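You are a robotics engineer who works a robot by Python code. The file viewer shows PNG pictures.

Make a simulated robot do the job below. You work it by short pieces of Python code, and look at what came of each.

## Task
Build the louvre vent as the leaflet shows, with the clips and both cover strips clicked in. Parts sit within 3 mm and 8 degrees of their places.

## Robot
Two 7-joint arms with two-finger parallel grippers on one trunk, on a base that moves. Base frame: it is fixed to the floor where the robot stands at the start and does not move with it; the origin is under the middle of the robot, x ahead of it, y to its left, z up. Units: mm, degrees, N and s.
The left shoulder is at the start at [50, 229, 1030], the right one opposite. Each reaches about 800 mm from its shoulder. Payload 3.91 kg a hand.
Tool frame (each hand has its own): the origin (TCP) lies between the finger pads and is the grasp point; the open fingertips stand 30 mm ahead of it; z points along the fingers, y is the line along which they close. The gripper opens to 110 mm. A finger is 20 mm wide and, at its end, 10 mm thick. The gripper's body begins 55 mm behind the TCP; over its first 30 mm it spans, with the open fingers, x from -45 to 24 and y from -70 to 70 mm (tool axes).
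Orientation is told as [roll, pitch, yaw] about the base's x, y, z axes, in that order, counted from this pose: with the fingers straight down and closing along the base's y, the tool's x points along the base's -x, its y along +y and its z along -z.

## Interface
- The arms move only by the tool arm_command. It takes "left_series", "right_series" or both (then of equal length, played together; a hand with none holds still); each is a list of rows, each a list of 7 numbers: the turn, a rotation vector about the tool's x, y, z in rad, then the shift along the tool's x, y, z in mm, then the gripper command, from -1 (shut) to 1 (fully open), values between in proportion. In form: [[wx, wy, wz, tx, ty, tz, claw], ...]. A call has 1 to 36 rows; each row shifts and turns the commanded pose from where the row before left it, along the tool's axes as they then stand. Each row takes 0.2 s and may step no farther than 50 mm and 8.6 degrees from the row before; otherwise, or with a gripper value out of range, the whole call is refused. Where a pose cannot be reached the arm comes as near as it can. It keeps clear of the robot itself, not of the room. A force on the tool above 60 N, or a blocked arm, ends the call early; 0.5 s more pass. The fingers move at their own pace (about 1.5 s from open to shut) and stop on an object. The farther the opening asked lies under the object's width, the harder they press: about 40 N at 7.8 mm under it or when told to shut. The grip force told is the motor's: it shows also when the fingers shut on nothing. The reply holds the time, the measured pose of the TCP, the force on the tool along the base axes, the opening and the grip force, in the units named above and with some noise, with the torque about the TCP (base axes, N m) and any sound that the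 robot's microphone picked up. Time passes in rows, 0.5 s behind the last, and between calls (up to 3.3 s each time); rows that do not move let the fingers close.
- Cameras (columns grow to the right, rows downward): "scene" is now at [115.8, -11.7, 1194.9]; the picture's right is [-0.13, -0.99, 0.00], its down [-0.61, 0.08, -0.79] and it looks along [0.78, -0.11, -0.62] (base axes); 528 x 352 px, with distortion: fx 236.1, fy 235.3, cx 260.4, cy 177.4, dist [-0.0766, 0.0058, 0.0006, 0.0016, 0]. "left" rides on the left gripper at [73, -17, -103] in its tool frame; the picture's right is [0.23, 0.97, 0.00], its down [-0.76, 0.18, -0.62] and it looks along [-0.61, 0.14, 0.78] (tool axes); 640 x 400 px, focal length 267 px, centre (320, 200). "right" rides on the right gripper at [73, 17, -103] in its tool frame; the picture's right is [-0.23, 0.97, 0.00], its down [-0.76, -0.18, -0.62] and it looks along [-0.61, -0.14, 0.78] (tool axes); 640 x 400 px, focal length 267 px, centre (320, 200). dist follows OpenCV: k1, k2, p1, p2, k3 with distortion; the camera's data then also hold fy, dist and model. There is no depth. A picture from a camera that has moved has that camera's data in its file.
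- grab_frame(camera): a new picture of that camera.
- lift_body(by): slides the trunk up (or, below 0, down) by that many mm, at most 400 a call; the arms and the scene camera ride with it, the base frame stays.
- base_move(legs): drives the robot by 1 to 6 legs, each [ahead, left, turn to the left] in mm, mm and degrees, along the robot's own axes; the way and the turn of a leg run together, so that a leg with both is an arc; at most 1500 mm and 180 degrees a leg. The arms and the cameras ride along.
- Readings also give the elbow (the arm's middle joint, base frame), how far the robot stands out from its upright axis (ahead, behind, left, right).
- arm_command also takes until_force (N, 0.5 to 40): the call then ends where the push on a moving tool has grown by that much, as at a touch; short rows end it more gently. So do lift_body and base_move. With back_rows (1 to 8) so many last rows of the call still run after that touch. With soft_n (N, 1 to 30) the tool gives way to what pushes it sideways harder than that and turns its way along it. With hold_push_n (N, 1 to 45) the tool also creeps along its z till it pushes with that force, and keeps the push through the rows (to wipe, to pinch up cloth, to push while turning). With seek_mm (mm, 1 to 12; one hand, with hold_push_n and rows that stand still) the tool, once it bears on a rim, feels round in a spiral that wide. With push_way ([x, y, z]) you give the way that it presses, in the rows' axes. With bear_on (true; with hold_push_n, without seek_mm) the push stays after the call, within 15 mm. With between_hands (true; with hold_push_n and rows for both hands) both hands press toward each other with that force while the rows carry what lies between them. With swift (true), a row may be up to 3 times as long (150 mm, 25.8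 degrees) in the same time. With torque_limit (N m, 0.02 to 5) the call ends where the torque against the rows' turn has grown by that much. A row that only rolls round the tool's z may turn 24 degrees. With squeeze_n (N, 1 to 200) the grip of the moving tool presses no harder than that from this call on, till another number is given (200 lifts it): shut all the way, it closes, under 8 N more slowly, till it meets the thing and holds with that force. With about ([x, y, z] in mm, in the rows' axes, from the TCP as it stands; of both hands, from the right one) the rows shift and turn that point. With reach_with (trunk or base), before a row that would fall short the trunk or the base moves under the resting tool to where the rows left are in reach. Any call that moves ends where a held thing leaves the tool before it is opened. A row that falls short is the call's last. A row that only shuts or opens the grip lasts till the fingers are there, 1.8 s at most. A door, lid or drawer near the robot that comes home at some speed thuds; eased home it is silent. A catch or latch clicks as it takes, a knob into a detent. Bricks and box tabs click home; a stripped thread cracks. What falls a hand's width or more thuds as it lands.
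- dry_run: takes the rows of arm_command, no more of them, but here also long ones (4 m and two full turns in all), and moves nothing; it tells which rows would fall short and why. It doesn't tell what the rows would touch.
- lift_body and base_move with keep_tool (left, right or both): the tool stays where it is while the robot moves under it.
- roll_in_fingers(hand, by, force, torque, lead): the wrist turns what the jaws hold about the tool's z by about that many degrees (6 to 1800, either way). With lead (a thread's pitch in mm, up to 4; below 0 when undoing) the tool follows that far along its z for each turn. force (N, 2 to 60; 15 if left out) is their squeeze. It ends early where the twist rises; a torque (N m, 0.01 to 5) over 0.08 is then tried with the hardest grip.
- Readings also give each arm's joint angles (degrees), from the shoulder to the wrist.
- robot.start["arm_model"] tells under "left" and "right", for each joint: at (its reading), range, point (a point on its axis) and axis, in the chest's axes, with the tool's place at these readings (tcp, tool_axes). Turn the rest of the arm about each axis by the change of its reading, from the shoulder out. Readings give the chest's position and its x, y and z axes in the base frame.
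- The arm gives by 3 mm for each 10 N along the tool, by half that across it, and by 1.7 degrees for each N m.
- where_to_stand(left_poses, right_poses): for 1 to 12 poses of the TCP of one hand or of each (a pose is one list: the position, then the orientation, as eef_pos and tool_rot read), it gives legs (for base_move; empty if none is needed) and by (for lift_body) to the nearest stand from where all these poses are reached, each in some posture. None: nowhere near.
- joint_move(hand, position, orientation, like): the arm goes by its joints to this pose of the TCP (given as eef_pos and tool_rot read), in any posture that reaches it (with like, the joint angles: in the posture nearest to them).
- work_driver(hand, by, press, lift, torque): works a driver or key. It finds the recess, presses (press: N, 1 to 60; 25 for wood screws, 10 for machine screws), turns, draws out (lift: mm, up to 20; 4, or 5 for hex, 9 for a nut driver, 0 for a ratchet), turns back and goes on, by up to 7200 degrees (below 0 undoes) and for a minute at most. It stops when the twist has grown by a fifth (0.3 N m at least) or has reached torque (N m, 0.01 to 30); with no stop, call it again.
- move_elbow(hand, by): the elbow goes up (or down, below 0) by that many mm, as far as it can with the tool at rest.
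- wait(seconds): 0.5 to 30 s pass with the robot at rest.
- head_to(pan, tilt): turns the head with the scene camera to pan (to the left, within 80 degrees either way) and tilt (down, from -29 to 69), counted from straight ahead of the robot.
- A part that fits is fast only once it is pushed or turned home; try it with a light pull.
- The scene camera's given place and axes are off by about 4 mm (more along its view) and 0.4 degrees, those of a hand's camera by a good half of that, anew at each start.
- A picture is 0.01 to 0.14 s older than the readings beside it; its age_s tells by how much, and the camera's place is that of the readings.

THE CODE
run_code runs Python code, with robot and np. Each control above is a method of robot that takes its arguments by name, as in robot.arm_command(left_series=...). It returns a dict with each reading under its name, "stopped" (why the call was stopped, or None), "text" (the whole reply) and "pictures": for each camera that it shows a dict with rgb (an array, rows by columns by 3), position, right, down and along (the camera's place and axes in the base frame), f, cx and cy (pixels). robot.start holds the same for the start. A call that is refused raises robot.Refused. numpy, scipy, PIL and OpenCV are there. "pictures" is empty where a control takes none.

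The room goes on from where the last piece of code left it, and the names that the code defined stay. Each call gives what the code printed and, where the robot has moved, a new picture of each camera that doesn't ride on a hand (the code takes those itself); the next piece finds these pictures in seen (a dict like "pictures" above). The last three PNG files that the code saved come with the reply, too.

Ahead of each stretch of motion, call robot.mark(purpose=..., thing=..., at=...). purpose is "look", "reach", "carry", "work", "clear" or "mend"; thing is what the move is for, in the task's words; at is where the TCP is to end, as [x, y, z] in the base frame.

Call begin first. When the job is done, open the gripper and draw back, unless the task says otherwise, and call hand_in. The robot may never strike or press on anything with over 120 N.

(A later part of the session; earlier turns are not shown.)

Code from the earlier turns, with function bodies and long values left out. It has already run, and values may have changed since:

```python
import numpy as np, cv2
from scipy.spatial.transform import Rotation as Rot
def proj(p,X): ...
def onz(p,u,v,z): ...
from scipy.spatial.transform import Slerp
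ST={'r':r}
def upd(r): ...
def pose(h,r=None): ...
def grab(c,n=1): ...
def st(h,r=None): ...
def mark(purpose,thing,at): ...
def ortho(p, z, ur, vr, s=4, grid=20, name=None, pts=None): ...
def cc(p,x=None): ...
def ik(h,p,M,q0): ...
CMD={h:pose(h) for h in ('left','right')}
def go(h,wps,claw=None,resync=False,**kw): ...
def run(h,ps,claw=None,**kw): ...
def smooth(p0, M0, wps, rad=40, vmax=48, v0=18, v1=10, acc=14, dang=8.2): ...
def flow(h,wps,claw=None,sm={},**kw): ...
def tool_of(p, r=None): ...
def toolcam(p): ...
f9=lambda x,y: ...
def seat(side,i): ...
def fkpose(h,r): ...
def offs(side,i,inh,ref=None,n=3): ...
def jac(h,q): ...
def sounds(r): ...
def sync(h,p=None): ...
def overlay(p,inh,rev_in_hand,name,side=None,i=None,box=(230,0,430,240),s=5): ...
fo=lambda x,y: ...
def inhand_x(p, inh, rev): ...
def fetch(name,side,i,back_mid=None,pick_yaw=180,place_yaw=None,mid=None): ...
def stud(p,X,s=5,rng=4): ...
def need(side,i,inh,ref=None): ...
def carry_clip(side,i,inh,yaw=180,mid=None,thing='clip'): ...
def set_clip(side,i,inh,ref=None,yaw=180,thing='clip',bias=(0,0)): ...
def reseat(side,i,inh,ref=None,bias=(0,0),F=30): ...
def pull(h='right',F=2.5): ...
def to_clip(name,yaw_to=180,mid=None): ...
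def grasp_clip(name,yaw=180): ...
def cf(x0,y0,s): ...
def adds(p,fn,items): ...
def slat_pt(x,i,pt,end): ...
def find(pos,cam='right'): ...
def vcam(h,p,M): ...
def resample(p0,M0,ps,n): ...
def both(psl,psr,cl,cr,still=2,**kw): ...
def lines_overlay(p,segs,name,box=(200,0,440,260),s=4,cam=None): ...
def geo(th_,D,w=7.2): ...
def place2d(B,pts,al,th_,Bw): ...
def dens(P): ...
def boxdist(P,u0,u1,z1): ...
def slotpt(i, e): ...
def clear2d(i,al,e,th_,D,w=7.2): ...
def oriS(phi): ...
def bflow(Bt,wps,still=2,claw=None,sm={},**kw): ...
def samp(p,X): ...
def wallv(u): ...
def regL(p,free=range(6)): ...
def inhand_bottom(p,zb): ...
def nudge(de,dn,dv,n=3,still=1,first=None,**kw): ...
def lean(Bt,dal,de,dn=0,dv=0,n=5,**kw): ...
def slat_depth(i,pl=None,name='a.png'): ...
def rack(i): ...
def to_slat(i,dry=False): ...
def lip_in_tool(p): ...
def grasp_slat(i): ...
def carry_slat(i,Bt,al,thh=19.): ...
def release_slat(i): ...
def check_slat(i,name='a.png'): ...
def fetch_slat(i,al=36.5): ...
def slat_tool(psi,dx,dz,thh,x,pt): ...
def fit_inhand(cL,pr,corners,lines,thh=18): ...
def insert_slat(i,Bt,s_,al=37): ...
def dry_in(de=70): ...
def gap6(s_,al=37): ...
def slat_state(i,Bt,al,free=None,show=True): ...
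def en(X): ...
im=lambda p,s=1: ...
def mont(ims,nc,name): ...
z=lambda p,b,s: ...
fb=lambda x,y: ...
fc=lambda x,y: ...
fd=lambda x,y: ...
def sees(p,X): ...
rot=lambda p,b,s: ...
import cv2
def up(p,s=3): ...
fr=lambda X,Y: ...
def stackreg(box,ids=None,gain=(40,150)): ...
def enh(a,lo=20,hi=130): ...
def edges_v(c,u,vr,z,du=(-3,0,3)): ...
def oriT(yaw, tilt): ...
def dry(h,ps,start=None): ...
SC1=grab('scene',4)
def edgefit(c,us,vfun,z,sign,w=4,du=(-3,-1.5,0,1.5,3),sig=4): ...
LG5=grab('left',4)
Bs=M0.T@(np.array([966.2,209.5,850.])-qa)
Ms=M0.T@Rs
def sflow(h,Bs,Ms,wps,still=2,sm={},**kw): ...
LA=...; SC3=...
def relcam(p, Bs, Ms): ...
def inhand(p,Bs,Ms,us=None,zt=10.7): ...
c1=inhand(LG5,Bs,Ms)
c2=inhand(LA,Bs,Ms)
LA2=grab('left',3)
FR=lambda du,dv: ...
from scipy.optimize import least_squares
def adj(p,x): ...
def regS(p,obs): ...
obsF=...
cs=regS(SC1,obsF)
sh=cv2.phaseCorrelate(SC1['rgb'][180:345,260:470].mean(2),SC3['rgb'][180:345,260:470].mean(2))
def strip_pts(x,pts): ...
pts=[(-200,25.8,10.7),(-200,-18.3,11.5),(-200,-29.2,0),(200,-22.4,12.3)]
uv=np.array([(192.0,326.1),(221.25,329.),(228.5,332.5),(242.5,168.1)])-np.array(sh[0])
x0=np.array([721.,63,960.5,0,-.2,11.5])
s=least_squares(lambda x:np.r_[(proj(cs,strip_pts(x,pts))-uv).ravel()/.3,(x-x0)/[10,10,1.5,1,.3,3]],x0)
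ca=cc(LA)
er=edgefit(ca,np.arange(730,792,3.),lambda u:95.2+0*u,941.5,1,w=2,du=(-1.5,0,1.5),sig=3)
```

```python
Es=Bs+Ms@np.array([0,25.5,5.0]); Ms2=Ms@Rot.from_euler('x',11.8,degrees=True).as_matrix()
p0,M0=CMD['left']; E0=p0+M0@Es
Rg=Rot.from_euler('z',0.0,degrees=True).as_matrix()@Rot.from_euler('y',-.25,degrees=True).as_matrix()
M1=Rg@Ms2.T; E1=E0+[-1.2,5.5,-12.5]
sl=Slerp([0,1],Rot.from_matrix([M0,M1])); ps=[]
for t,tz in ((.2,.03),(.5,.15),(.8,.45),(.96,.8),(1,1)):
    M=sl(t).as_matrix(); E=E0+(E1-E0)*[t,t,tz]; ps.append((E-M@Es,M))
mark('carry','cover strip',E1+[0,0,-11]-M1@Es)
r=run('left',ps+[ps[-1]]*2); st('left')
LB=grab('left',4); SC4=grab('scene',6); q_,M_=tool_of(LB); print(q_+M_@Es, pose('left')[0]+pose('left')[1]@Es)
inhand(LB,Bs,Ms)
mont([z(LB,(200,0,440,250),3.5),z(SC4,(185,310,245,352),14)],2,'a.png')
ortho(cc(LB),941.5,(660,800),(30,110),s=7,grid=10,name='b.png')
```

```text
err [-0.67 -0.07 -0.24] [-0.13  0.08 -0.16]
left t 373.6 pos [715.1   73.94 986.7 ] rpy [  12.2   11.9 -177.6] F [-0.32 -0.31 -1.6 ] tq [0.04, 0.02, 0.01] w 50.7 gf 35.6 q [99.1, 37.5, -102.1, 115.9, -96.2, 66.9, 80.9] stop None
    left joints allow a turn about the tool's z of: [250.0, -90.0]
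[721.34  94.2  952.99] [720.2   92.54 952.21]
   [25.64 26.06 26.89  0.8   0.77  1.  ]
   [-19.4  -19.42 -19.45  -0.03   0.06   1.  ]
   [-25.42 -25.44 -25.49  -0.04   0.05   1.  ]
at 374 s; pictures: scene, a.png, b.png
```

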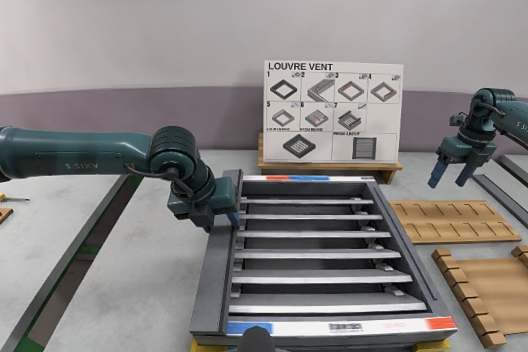

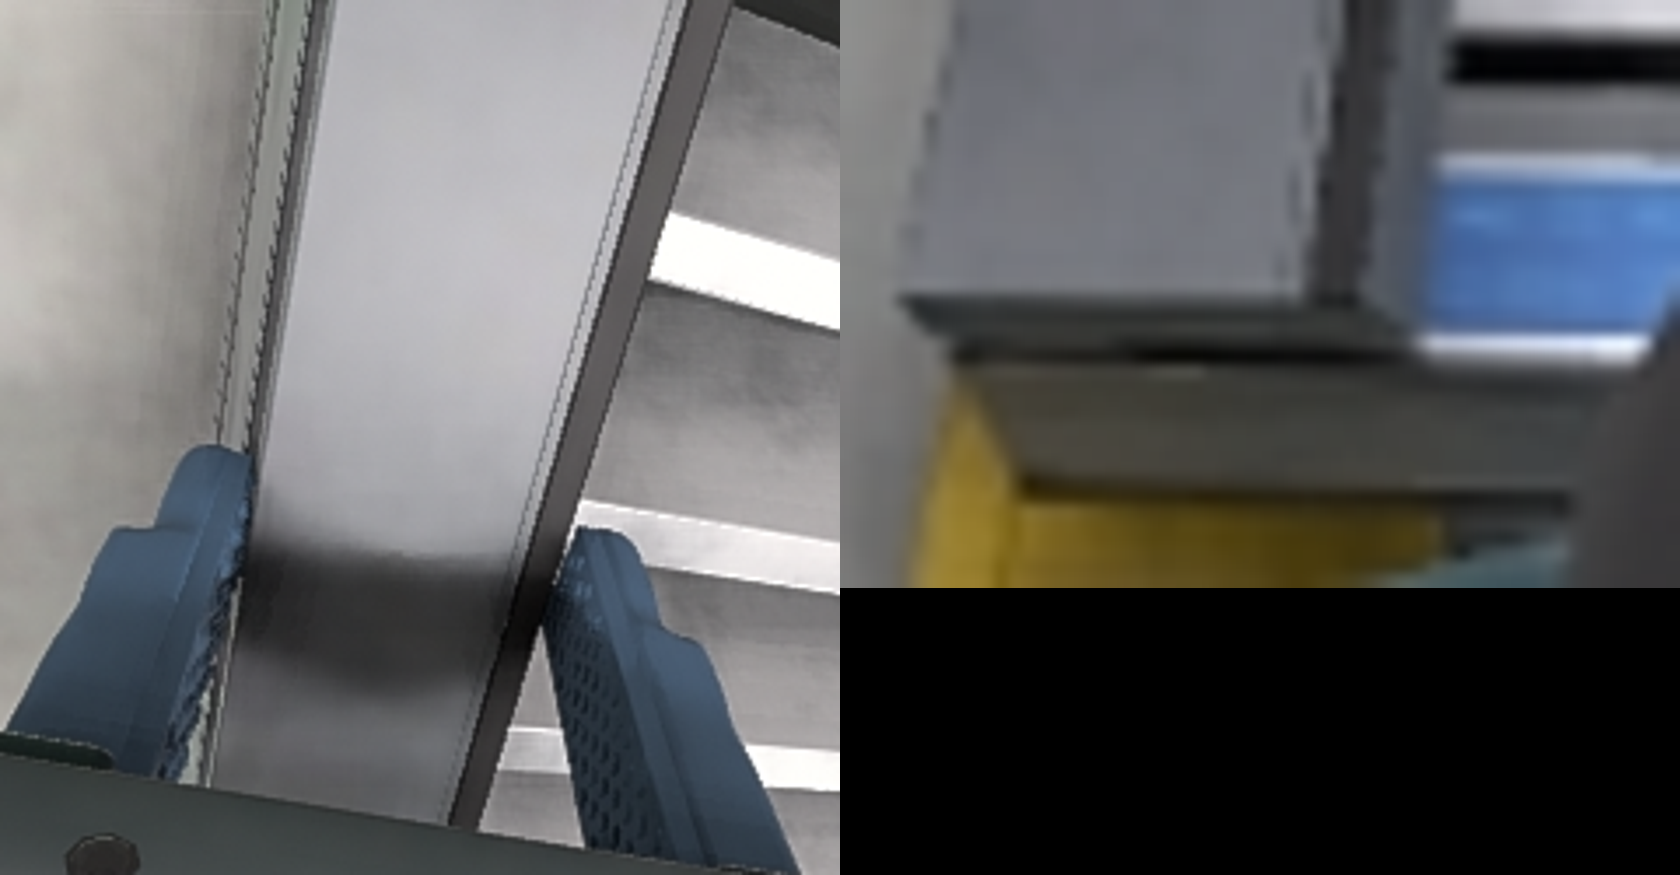

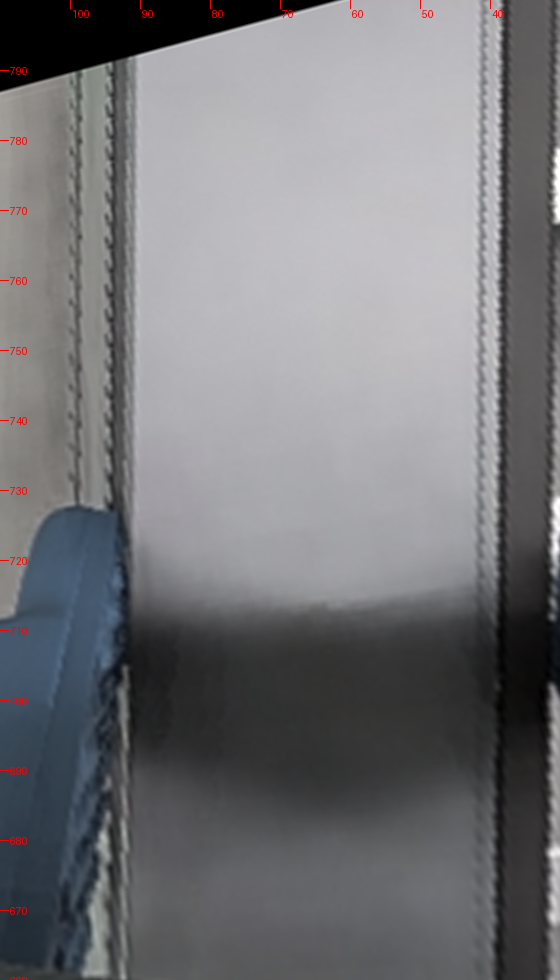

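```python
cb=cc(LB); print(cb['position'])
us=np.arange(732,788,3.)
er=edgefit(cb,us,lambda u:95.3+0*u,941.5,1,w=1.2,du=np.arange(-4,4.1,1),sig=3); print('rail',er[0](760),er[1:])
es=edgefit(cb,np.r_[np.arange(665,690,3.),us],lambda u:38.6+0*u,941.5,1,w=2,du=np.arange(-4,4.1,1),sig=3); print('strip',es[0](760),es[1:])
v=np.arange(88,104,.25); print(np.round(np.mean([samp(cb,np.stack([np.full_like(v,u),v,np.full_like(v,941.5)],1)) for u in np.arange(745,785,1.)],0)).astype(int).tolist())
sh=cv2.phaseCorrelate(SC1['rgb'][180:345,260:470].mean(2),SC4['rgb'][180:345,260:470].mean(2)); print(sh)
f_=cf(185,310,14)
for nm,px,z_ in (('top left',(905-840,297),952.3+10.7),('bottom left',(100,335),952.3),('lip',(1305-840,300),952.3+12),('bottom right',(1425-840,338),952.3)):
    print(nm,np.round(onz(cs,*(np.array(f_(*px))-sh[0]),z_),1))
z(SC4,(212,160,252,190),20).save('a.png')
```

```text
[ 764.15  114.57 1102.21]
rail 94.56561403508776 (np.float64(0.44227442573061065), np.float64(0.1487901346028191), np.float64(1.0))
strip 38.67260676588998 (np.float64(-0.4238771065033168), np.float64(0.04414956511871561), np.float64(1.0))
[181, 181, 181, 181, 181, 181, 181, 182, 185, 186, 178, 158, 135, 125, 132, 135, 121, 99, 87, 86, 90, 89, 76, 62, 71, 100, 118, 122, 130, 141, 143, 139, 138, 139, 139, 138, 138, 137, 138, 140, 143, 138, 119, 97, 90, 105, 121, 124, 122, 124, 126, 124, 122, 122, 122, 122, 124, 125, 125, 126, 128, 129, 132, 134]
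((0.3294576725651126, 0.19918853288903904), 0.9903109134415239)
top left [519.9  95.  963. ]
bottom left [519.6  93.3 952.3]
lip [520.3  52.9 964.3]
bottom right [520.6  41.5 952.3]
at 374 s; pictures: a.png
```

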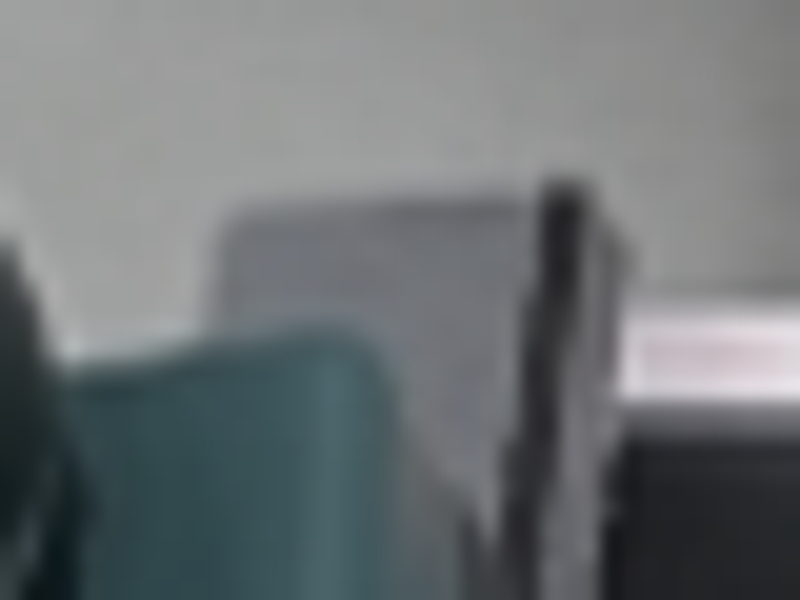

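```python
f2=cf(212,160,20)
for z_ in (961,963,965):
    print(z_,'far top left',np.round(onz(cs,*(np.array(f2(226,205))-sh[0]),z_),1),'lip',np.round(onz(cs,*(np.array(f2(540,185))-sh[0]),z_+1.5),1),'near',np.round(onz(cs,*(np.array(f_(65,297))-sh[0]),z_),1))
print(FR(200,210),FR(-200,210))
c4=dict(cs); c4['rgb']=SC4['rgb']; c4['cx']=cs['cx']+sh[0][0]; c4['cy']=cs['cy']+sh[0][1]
for us in (np.arange(530,670,6.),np.arange(885,915,3.)):
    e=edgefit(c4,us,lambda u:95+0*u,963,1,w=5,du=np.arange(-3,3.1,1),sig=10); print(np.mean(us),e[0](np.mean(us)),e[1:])
for us in (np.arange(550,670,6.),np.arange(870,900,3.)):
    e=edgefit(cs,us,lambda u:95+0*u,941.5,1,w=5,du=np.arange(-3,3.1,1),sig=10); print('frame',np.mean(us),e[0](np.mean(us)),e[1:])
```

```text
961 far top left [917.6  94.  961. ] lip [920.5  51.2 962.5] near [520.5  95.5 961. ]
963 far top left [914.9  93.5 963. ] lip [917.8  50.9 964.5] near [519.9  95.  963. ]
965 far top left [912.2  93.  965. ] lip [915.   50.6 966.5] near [519.3  94.4 965. ]
[921.05  94.18 941.5 ] [521.05  95.22 941.5 ]
599.0 95.74999999999994 (np.float64(-0.6061501249360227), np.float64(0.1877594822862658), np.float64(1.0))
898.5 93.42999999999998 (np.float64(-0.31251933436700063), np.float64(0.2321441558405257), np.float64(1.0))
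frame 607.0 95.40499999999997 (np.float64(-0.45447954601778223), np.float64(0.16173286245223), np.float64(1.0))
frame 883.5 93.6661111111111 (np.float64(-0.4456248549511636), np.float64(0.33381446757956573), np.float64(0.9))
at 374 s; pictures: none, as the robot has not moved
```

```python
p0,M0=CMD['left']
mark('carry','cover strip',p0+[0,0,-11])
ps=[(p0+[.5*min(1,k/2),0,-1.6*k],M0) for k in range(1,11)]
r=run('left',ps,until_force=4); st('left'); print(r['stopped'],sounds(r))
LC=grab('left',4); SC5=grab('scene',6); q_,M_=tool_of(LC); print(q_+M_@Es, pose('left')[0]+pose('left')[1]@Es)
inhand(LC,Bs,Ms)
mont([z(LC,(200,0,440,250),3.5),z(SC5,(185,310,245,352),14),z(SC5,(212,160,252,190),20)],2,'a.png')
```

```text
left t 375.4 pos [717.19  72.66 980.9 ] rpy [  12.    12.1 -177.7] F [ 1.83 -3.51 -0.7 ] tq [0.12, -0.06, -0.04] w 50.2 gf 34.1 q [98.3, 37.1, -102.6, 115.4, -97.3, 66.5, 80.9] stop stopped in row 7 (left hand): the force on the tool changed by as much as was asked; the commanded pose now lies on the row's line, as far along as the tool got
    left joints allow a turn about the tool's z of: [250.0, -90.0]
    stopped in row 7 (left hand): the force on the tool changed by as much as was asked; the commanded pose now lies on the row's line, as far along as the tool got
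stopped in row 7 (left hand): the force on the tool changed by as much as was asked; the commanded pose now lies on the row's line, as far along as the tool got []
[722.17  93.64 946.44] [722.43  91.38 946.5 ]
   [26.17 26.33 26.64  0.3   0.11  0.78]
   [-19.39 -19.21 -18.86   0.34   0.04   1.  ]
   [-25.18 -25.03 -24.74   0.28   0.07   1.  ]
at 375 s; pictures: scene, a.png
```

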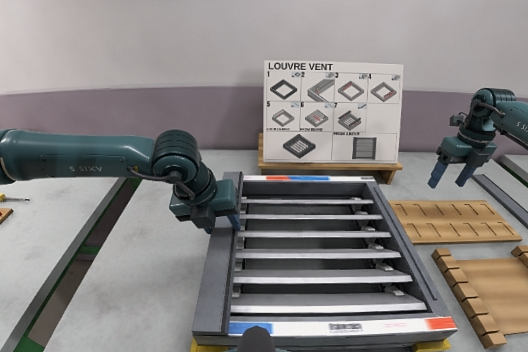

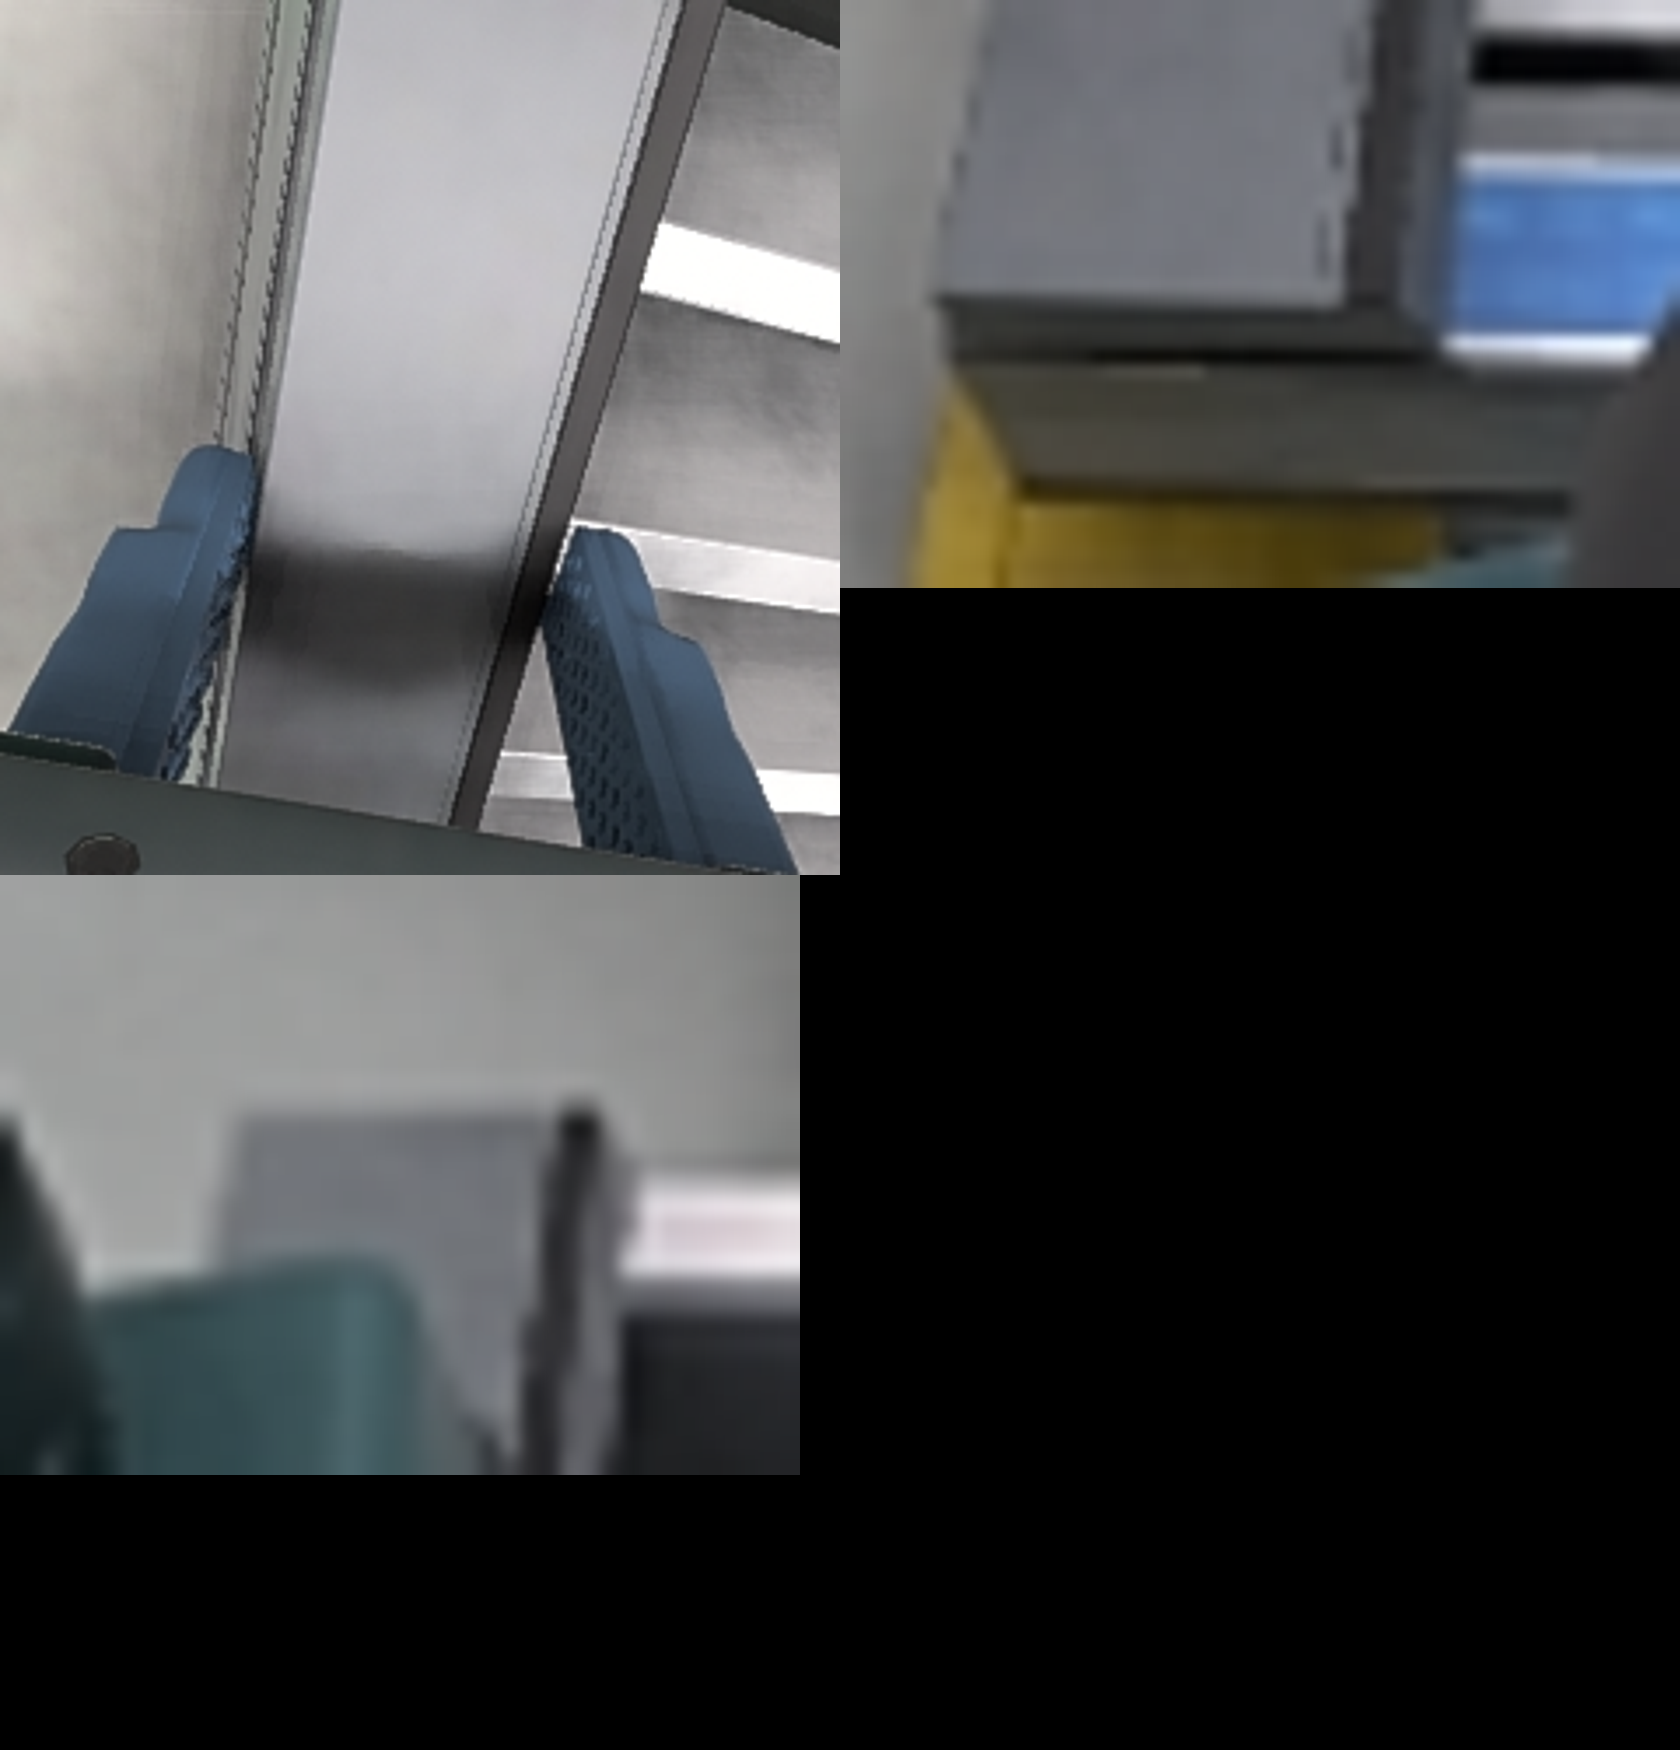

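```python
def scene_like(p):
    sh=cv2.phaseCorrelate(SC1['rgb'][180:345,260:470].mean(2),p['rgb'][180:345,260:470].mean(2))[0]
    c=dict(cs); c['rgb']=p['rgb']; c['cx']=cs['cx']+sh[0]; c['cy']=cs['cy']+sh[1]; return c
c5=scene_like(SC5); c4=scene_like(SC4)
for c_,zt in ((c4,963),(c5,957)):
    for us in (np.arange(530,600,4.),np.arange(600,670,4.),np.arange(885,912,3.)):
        e=edgefit(c_,us,lambda u:94+0*u,zt,1,w=5,du=np.arange(-3,3.1,1),sig=10); print(zt,np.mean(us),round(e[0](np.mean(us)),2),np.round(e[1:],2))
print(onz(c5,*f_(95,298),957),onz(c5,*f2(240,235),957),onz(c4,*f2(226,205),963))
mont([ortho(cc(LB),941.5,(720,790),(80,110),s=14,grid=5),ortho(cc(LC),941.5,(720,790),(80,110),s=14,grid=5)],2,'a.png'); print(cc(LC)['position'])
```

```text
963 564.0 96.07 [-0.79  0.16  1.  ]
963 634.0 95.46 [-0.88  0.1   0.89]
963 897.0 93.39 [1.02 0.12 0.89]
957 564.0 94.08 [-0.4   0.17  1.  ]
957 634.0 93.75 [-0.8   0.11  0.83]
957 897.0 92.47 [-0.19  0.13  1.  ]
[521.76  93.32 957.  ] [916.06  92.23 957.  ] [914.92  93.51 963.  ]
[ 764.91  113.12 1095.8 ]
at 375 s; pictures: a.png
```

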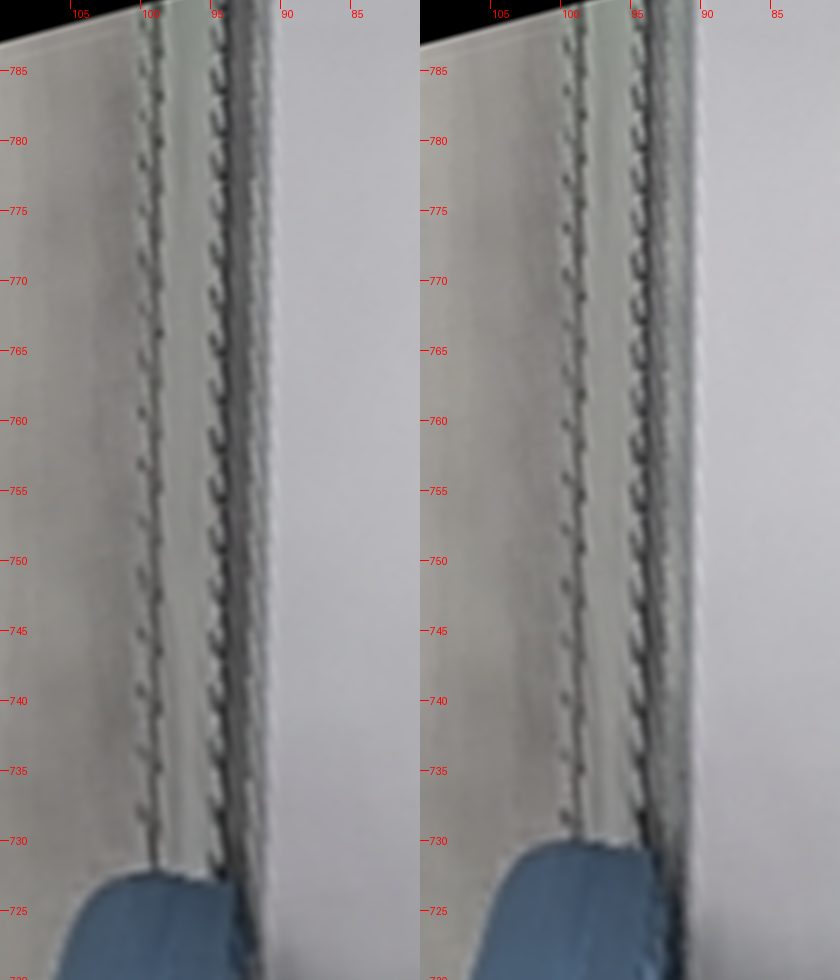

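```python
p0,M0=CMD['left']
mark('work','cover strip',p0+[0,0,-4])
pw=[float(x) for x in M0.T@np.array([0,0,-1.])]
ps=[(p0+[0,-.4,0],M0)]+[(p0+[0,-.7,0],M0)]*5
r=run('left',ps,hold_push_n=25,push_way=pw); st('left'); print(r['text'][:600]); print(sounds(r))
LD=grab('left',4); SC6=grab('scene',6); q_,M_=tool_of(LD); print(q_+M_@Es, pose('left')[0]+pose('left')[1]@Es)
inhand(LD,Bs,Ms)
mont([z(LD,(200,0,440,250),3.5),z(SC6,(185,310,245,352),14),z(SC6,(212,160,252,190),20)],2,'a.png')
```

```text
left t 376.8 pos [718.65  72.89 978.7 ] rpy [  11.6   12.6 -177.7] F [ 0.14 -0.79 22.2 ] tq [0.67, 0.05, -0.02] w 50.5 gf 34.7 q [98.0, 36.8, -102.7, 115.3, -98.3, 66.6, 81.3] stop None
    left joints allow a turn about the tool's z of: [250.0, -90.0]
    heard: snap
time_s: 376.8
left_eef_pos: [653.1, 308.6, 978.7]
left_tool_rot: [11.6, 12.6, -158.2]
left_force: [0.4, -0.7, 22.2]
left_mean force: [0.61, -0.09, 22.08]
left_wrist_torque: [0.61, 0.27, -0.02]
left_width: 50.5
left_gripper_force: 34.7
left_joint angles: [98.0, 36.8, -102.7, 115.3, -98.3, 66.6, 81.3]
left_elbow: [426.7, 569.4, 1208.1]
right_eef_pos: [958.9, -174.9, 1001.5]
right_tool_rot: [-0.1, 0.0, -156.4]
right_force: [-0.2, 0.4, 0.1]
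right_mean force: [-0.05, 0.12, 0.16]
right_wrist_torque: [0.01, 0.0, 0.01]
right_width: 72.0
right_gripper_force: 0.0
right_joint angles: [92.7, 51.5, -92.7, 
['heard: snap']
[724.31  93.4  943.75] [724.15  91.86 944.48]
   [26.53 26.68 26.97  0.28  0.07  0.87]
   [-19.5  -19.23 -18.67   0.53   0.05   1.  ]
   [-25.3  -25.01 -24.42   0.56   0.09   1.  ]
at 377 s; pictures: scene, a.png
```

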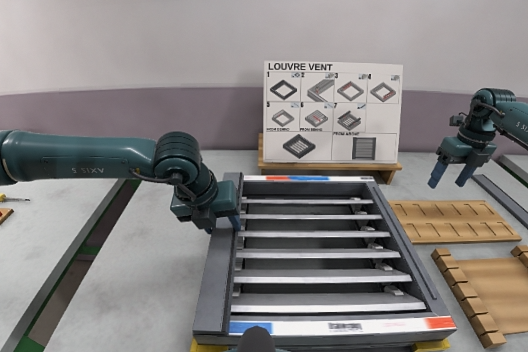

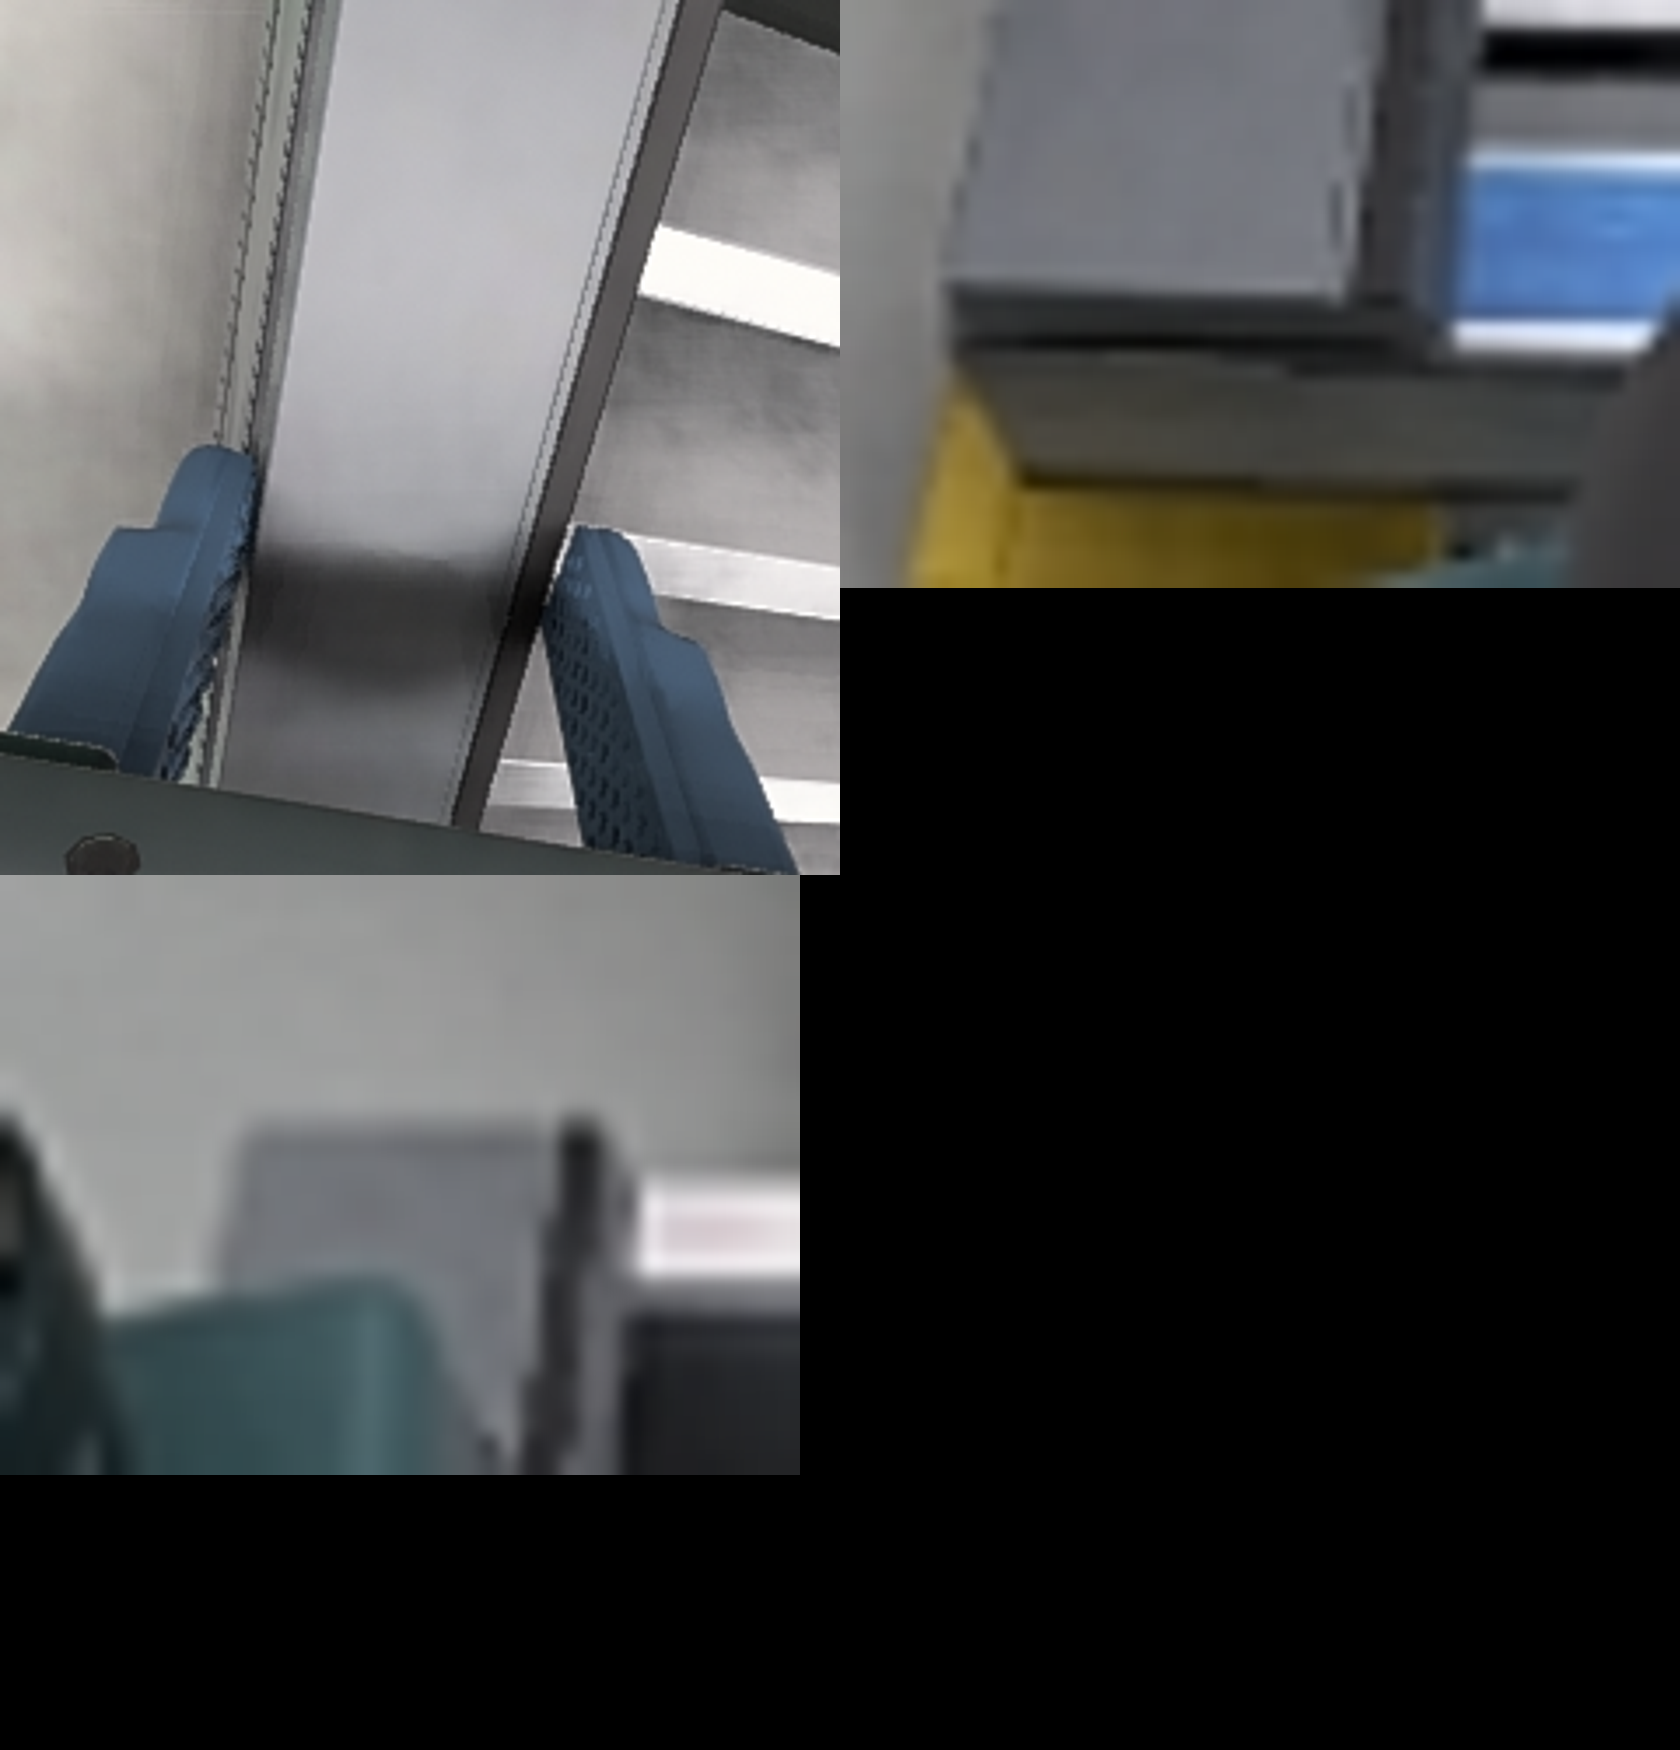

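```python
r=upd(robot.wait(seconds=.5)); st('left'); print(r['left_mean force'])
sync('left')
Fz=r['left_mean force'][2]
if Fz<8:
    p0,M0=CMD['left']; z0=pose('left')[0][2]
    mark('work','cover strip',p0+[0,0,2])
    r=run('left',[(p0+[0,0,z_],M0) for z_ in np.arange(1,13)*.5],until_force=float(4.2+Fz)); st('left'); print(sounds(r),'rose',pose('left')[0][2]-z0)
    LE=grab('left',4); SC7=grab('scene',6); inhand(LE,Bs,Ms)
    mont([z(LE,(200,0,440,250),3.5),z(SC7,(185,310,245,352),14),z(SC7,(212,160,252,190),20)],2,'a.png')
```

```text
left t 377.3 pos [718.62  72.8  978.7 ] rpy [  11.5   12.6 -177.7] F [ 0.02 -0.54 23.  ] tq [0.65, 0.06, -0.07] w 50.5 gf 34.5 q [98.0, 36.7, -102.7, 115.2, -98.3, 66.7, 81.3] stop None
[0.9, -1.07, 22.53]
at 377 s; pictures: scene
```

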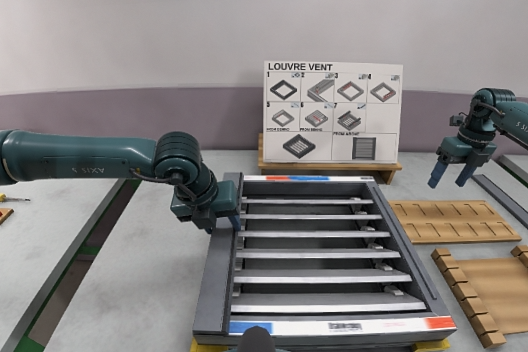

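```python
p0,M0=CMD['left']; mark('work','cover strip',p0+[0,0,2])
r=run('left',[(p0+[0,0,z_],M0) for z_ in (2,4,5.5)]); st('left')
Fz=r['left_force'][2]; p0,M0=CMD['left']; z0=pose('left')[0][2]
if Fz>-3:
    r=run('left',[(p0+[0,0,z_],M0) for z_ in np.arange(1,15)*.5],until_force=float(max(3.8+Fz,1.5))); st('left'); print(sounds(r),'rose',pose('left')[0][2]-z0)
LE=grab('left',4); SC7=grab('scene',6); inhand(LE,Bs,Ms)
mont([z(LE,(200,0,440,250),3.5),z(SC7,(185,310,245,352),14),z(SC7,(212,160,252,190),20)],2,'a.png')
```

```text
err [ 0.1   0.28 -5.4 ] [-0.39  0.08  0.01]
left t 378.2 pos [718.72  73.08 978.8 ] rpy [  11.9   12.5 -177.6] F [ 0.87  0.65 10.7 ] tq [0.22, -0.05, -0.17] w 50.5 gf 34.3 q [97.8, 37.0, -102.4, 115.4, -98.3, 66.6, 81.4] stop None
    left joints allow a turn about the tool's z of: [250.0, -90.0]
   err [  0.26   0.44 -12.2 ] [-0.61  0.48 -0.03]
left t 381.2 pos [718.88  73.23 979.  ] rpy [  12.1   12.1 -177.6] F [ 3.   -0.21 -1.1 ] tq [0.03, -0.1, -0.23] w 50.3 gf 34.3 q [97.8, 37.1, -102.3, 115.4, -97.9, 66.6, 81.2] stop None
    left joints allow a turn about the tool's z of: [250.0, -90.0]
[] rose 0.20000000000004547
   [26.58 26.66 26.81  0.14  0.06  0.87]
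   [-19.32 -19.17 -18.86   0.29   0.04   1.  ]
   [-25.04 -24.89 -24.6    0.28   0.09   1.  ]
at 381 s; pictures: scene, a.png
```

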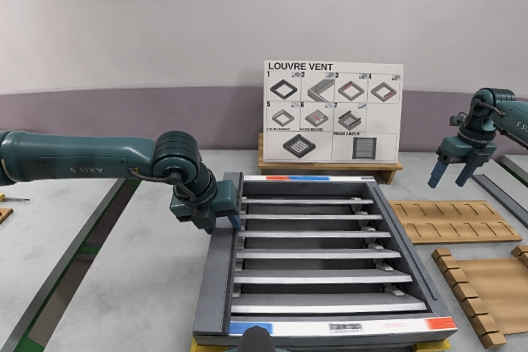

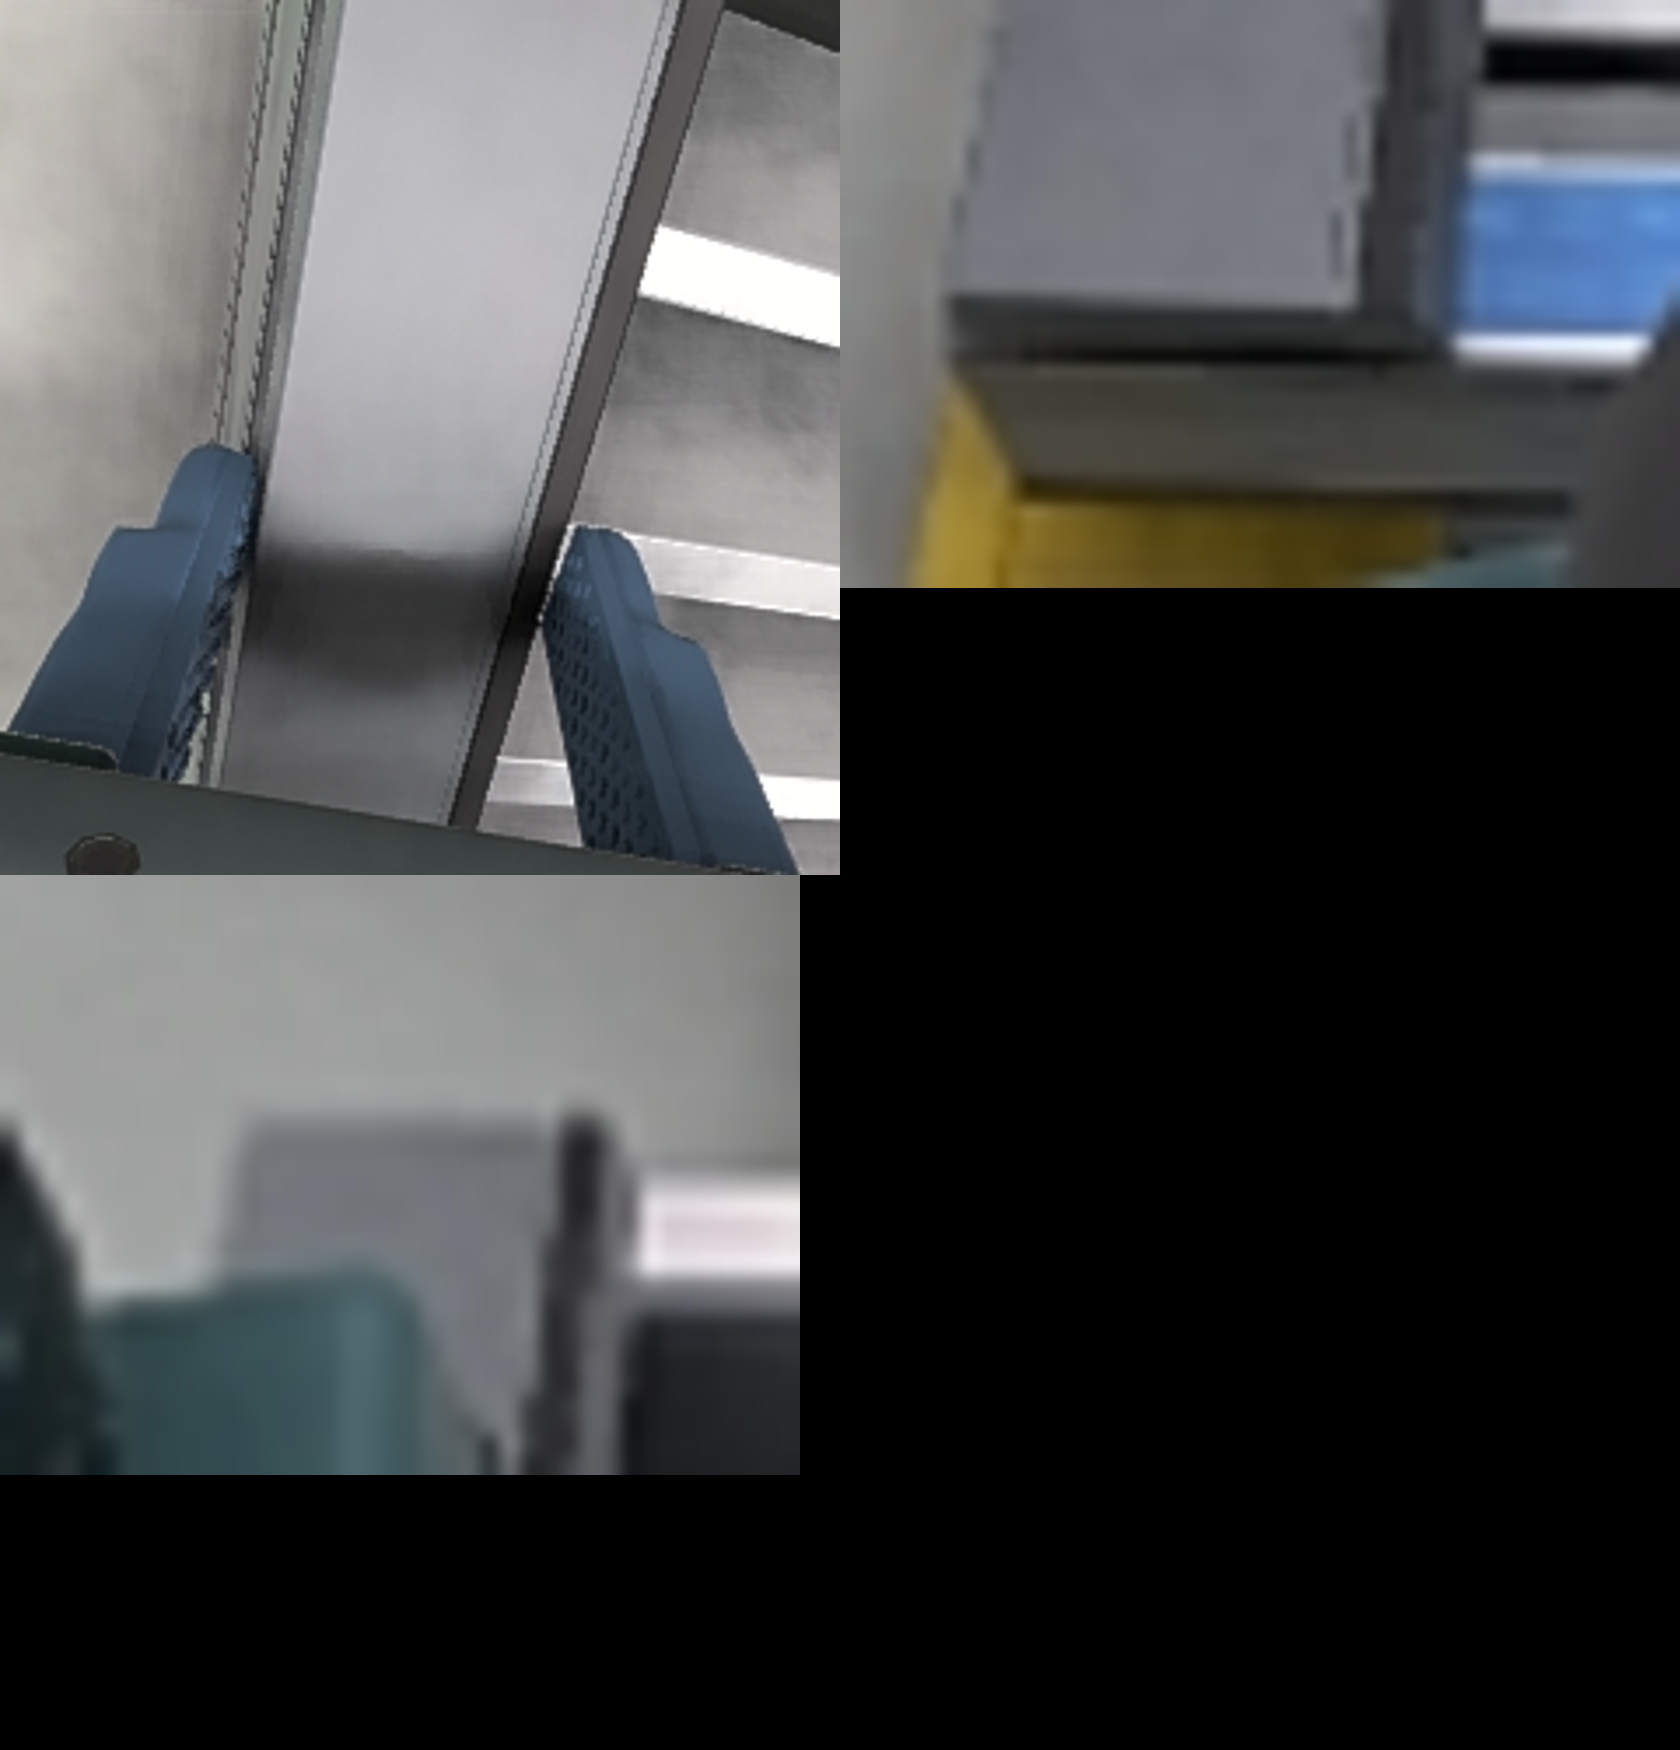

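```python
p0,M0=CMD['left']; z0=pose('left')[0][2]
r=run('left',[(p0+[0,0,z_],M0) for z_ in (.5,1,1.5,2,2,2)],until_force=3.2); st('left'); print(sounds(r),'rose',pose('left')[0][2]-z0, r.get('left_mean force'))
LE=grab('left',4); SC8=grab('scene',6); inhand(LE,Bs,Ms)
mont([z(SC7,(185,310,245,352),14),z(SC8,(185,310,245,352),14),z(SC7,(212,160,252,190),20),z(SC8,(212,160,252,190),20)],2,'a.png')
```

```text
left t 382.6 pos [719.04  76.99 980.8 ] rpy [  11.6   12.2 -177.5] F [1.23 6.78 4.  ] tq [0.09, -0.0, -0.09] w 42.9 gf 3.6 q [98.0, 37.3, -102.1, 115.3, -97.6, 67.2, 80.9] stop stopped in row 4 (left hand): the force on the tool changed by as much as was asked; the commanded pose now lies on the row's line, as far along as the tool got
    left joints allow a turn about the tool's z of: [250.0, -90.0]
    stopped in row 4 (left hand): the force on the tool changed by as much as was asked; the commanded pose now lies on the row's line, as far along as the tool got
[] rose 1.7999999999999545 None
   [25.14 25.01 24.74 -0.25  0.09  0.74]
   [-19.98 -19.92 -19.78   0.13   0.03   0.87]
   [-27.51 -27.54 -27.59  -0.05   0.07   0.96]
at 383 s; pictures: scene, a.png
```

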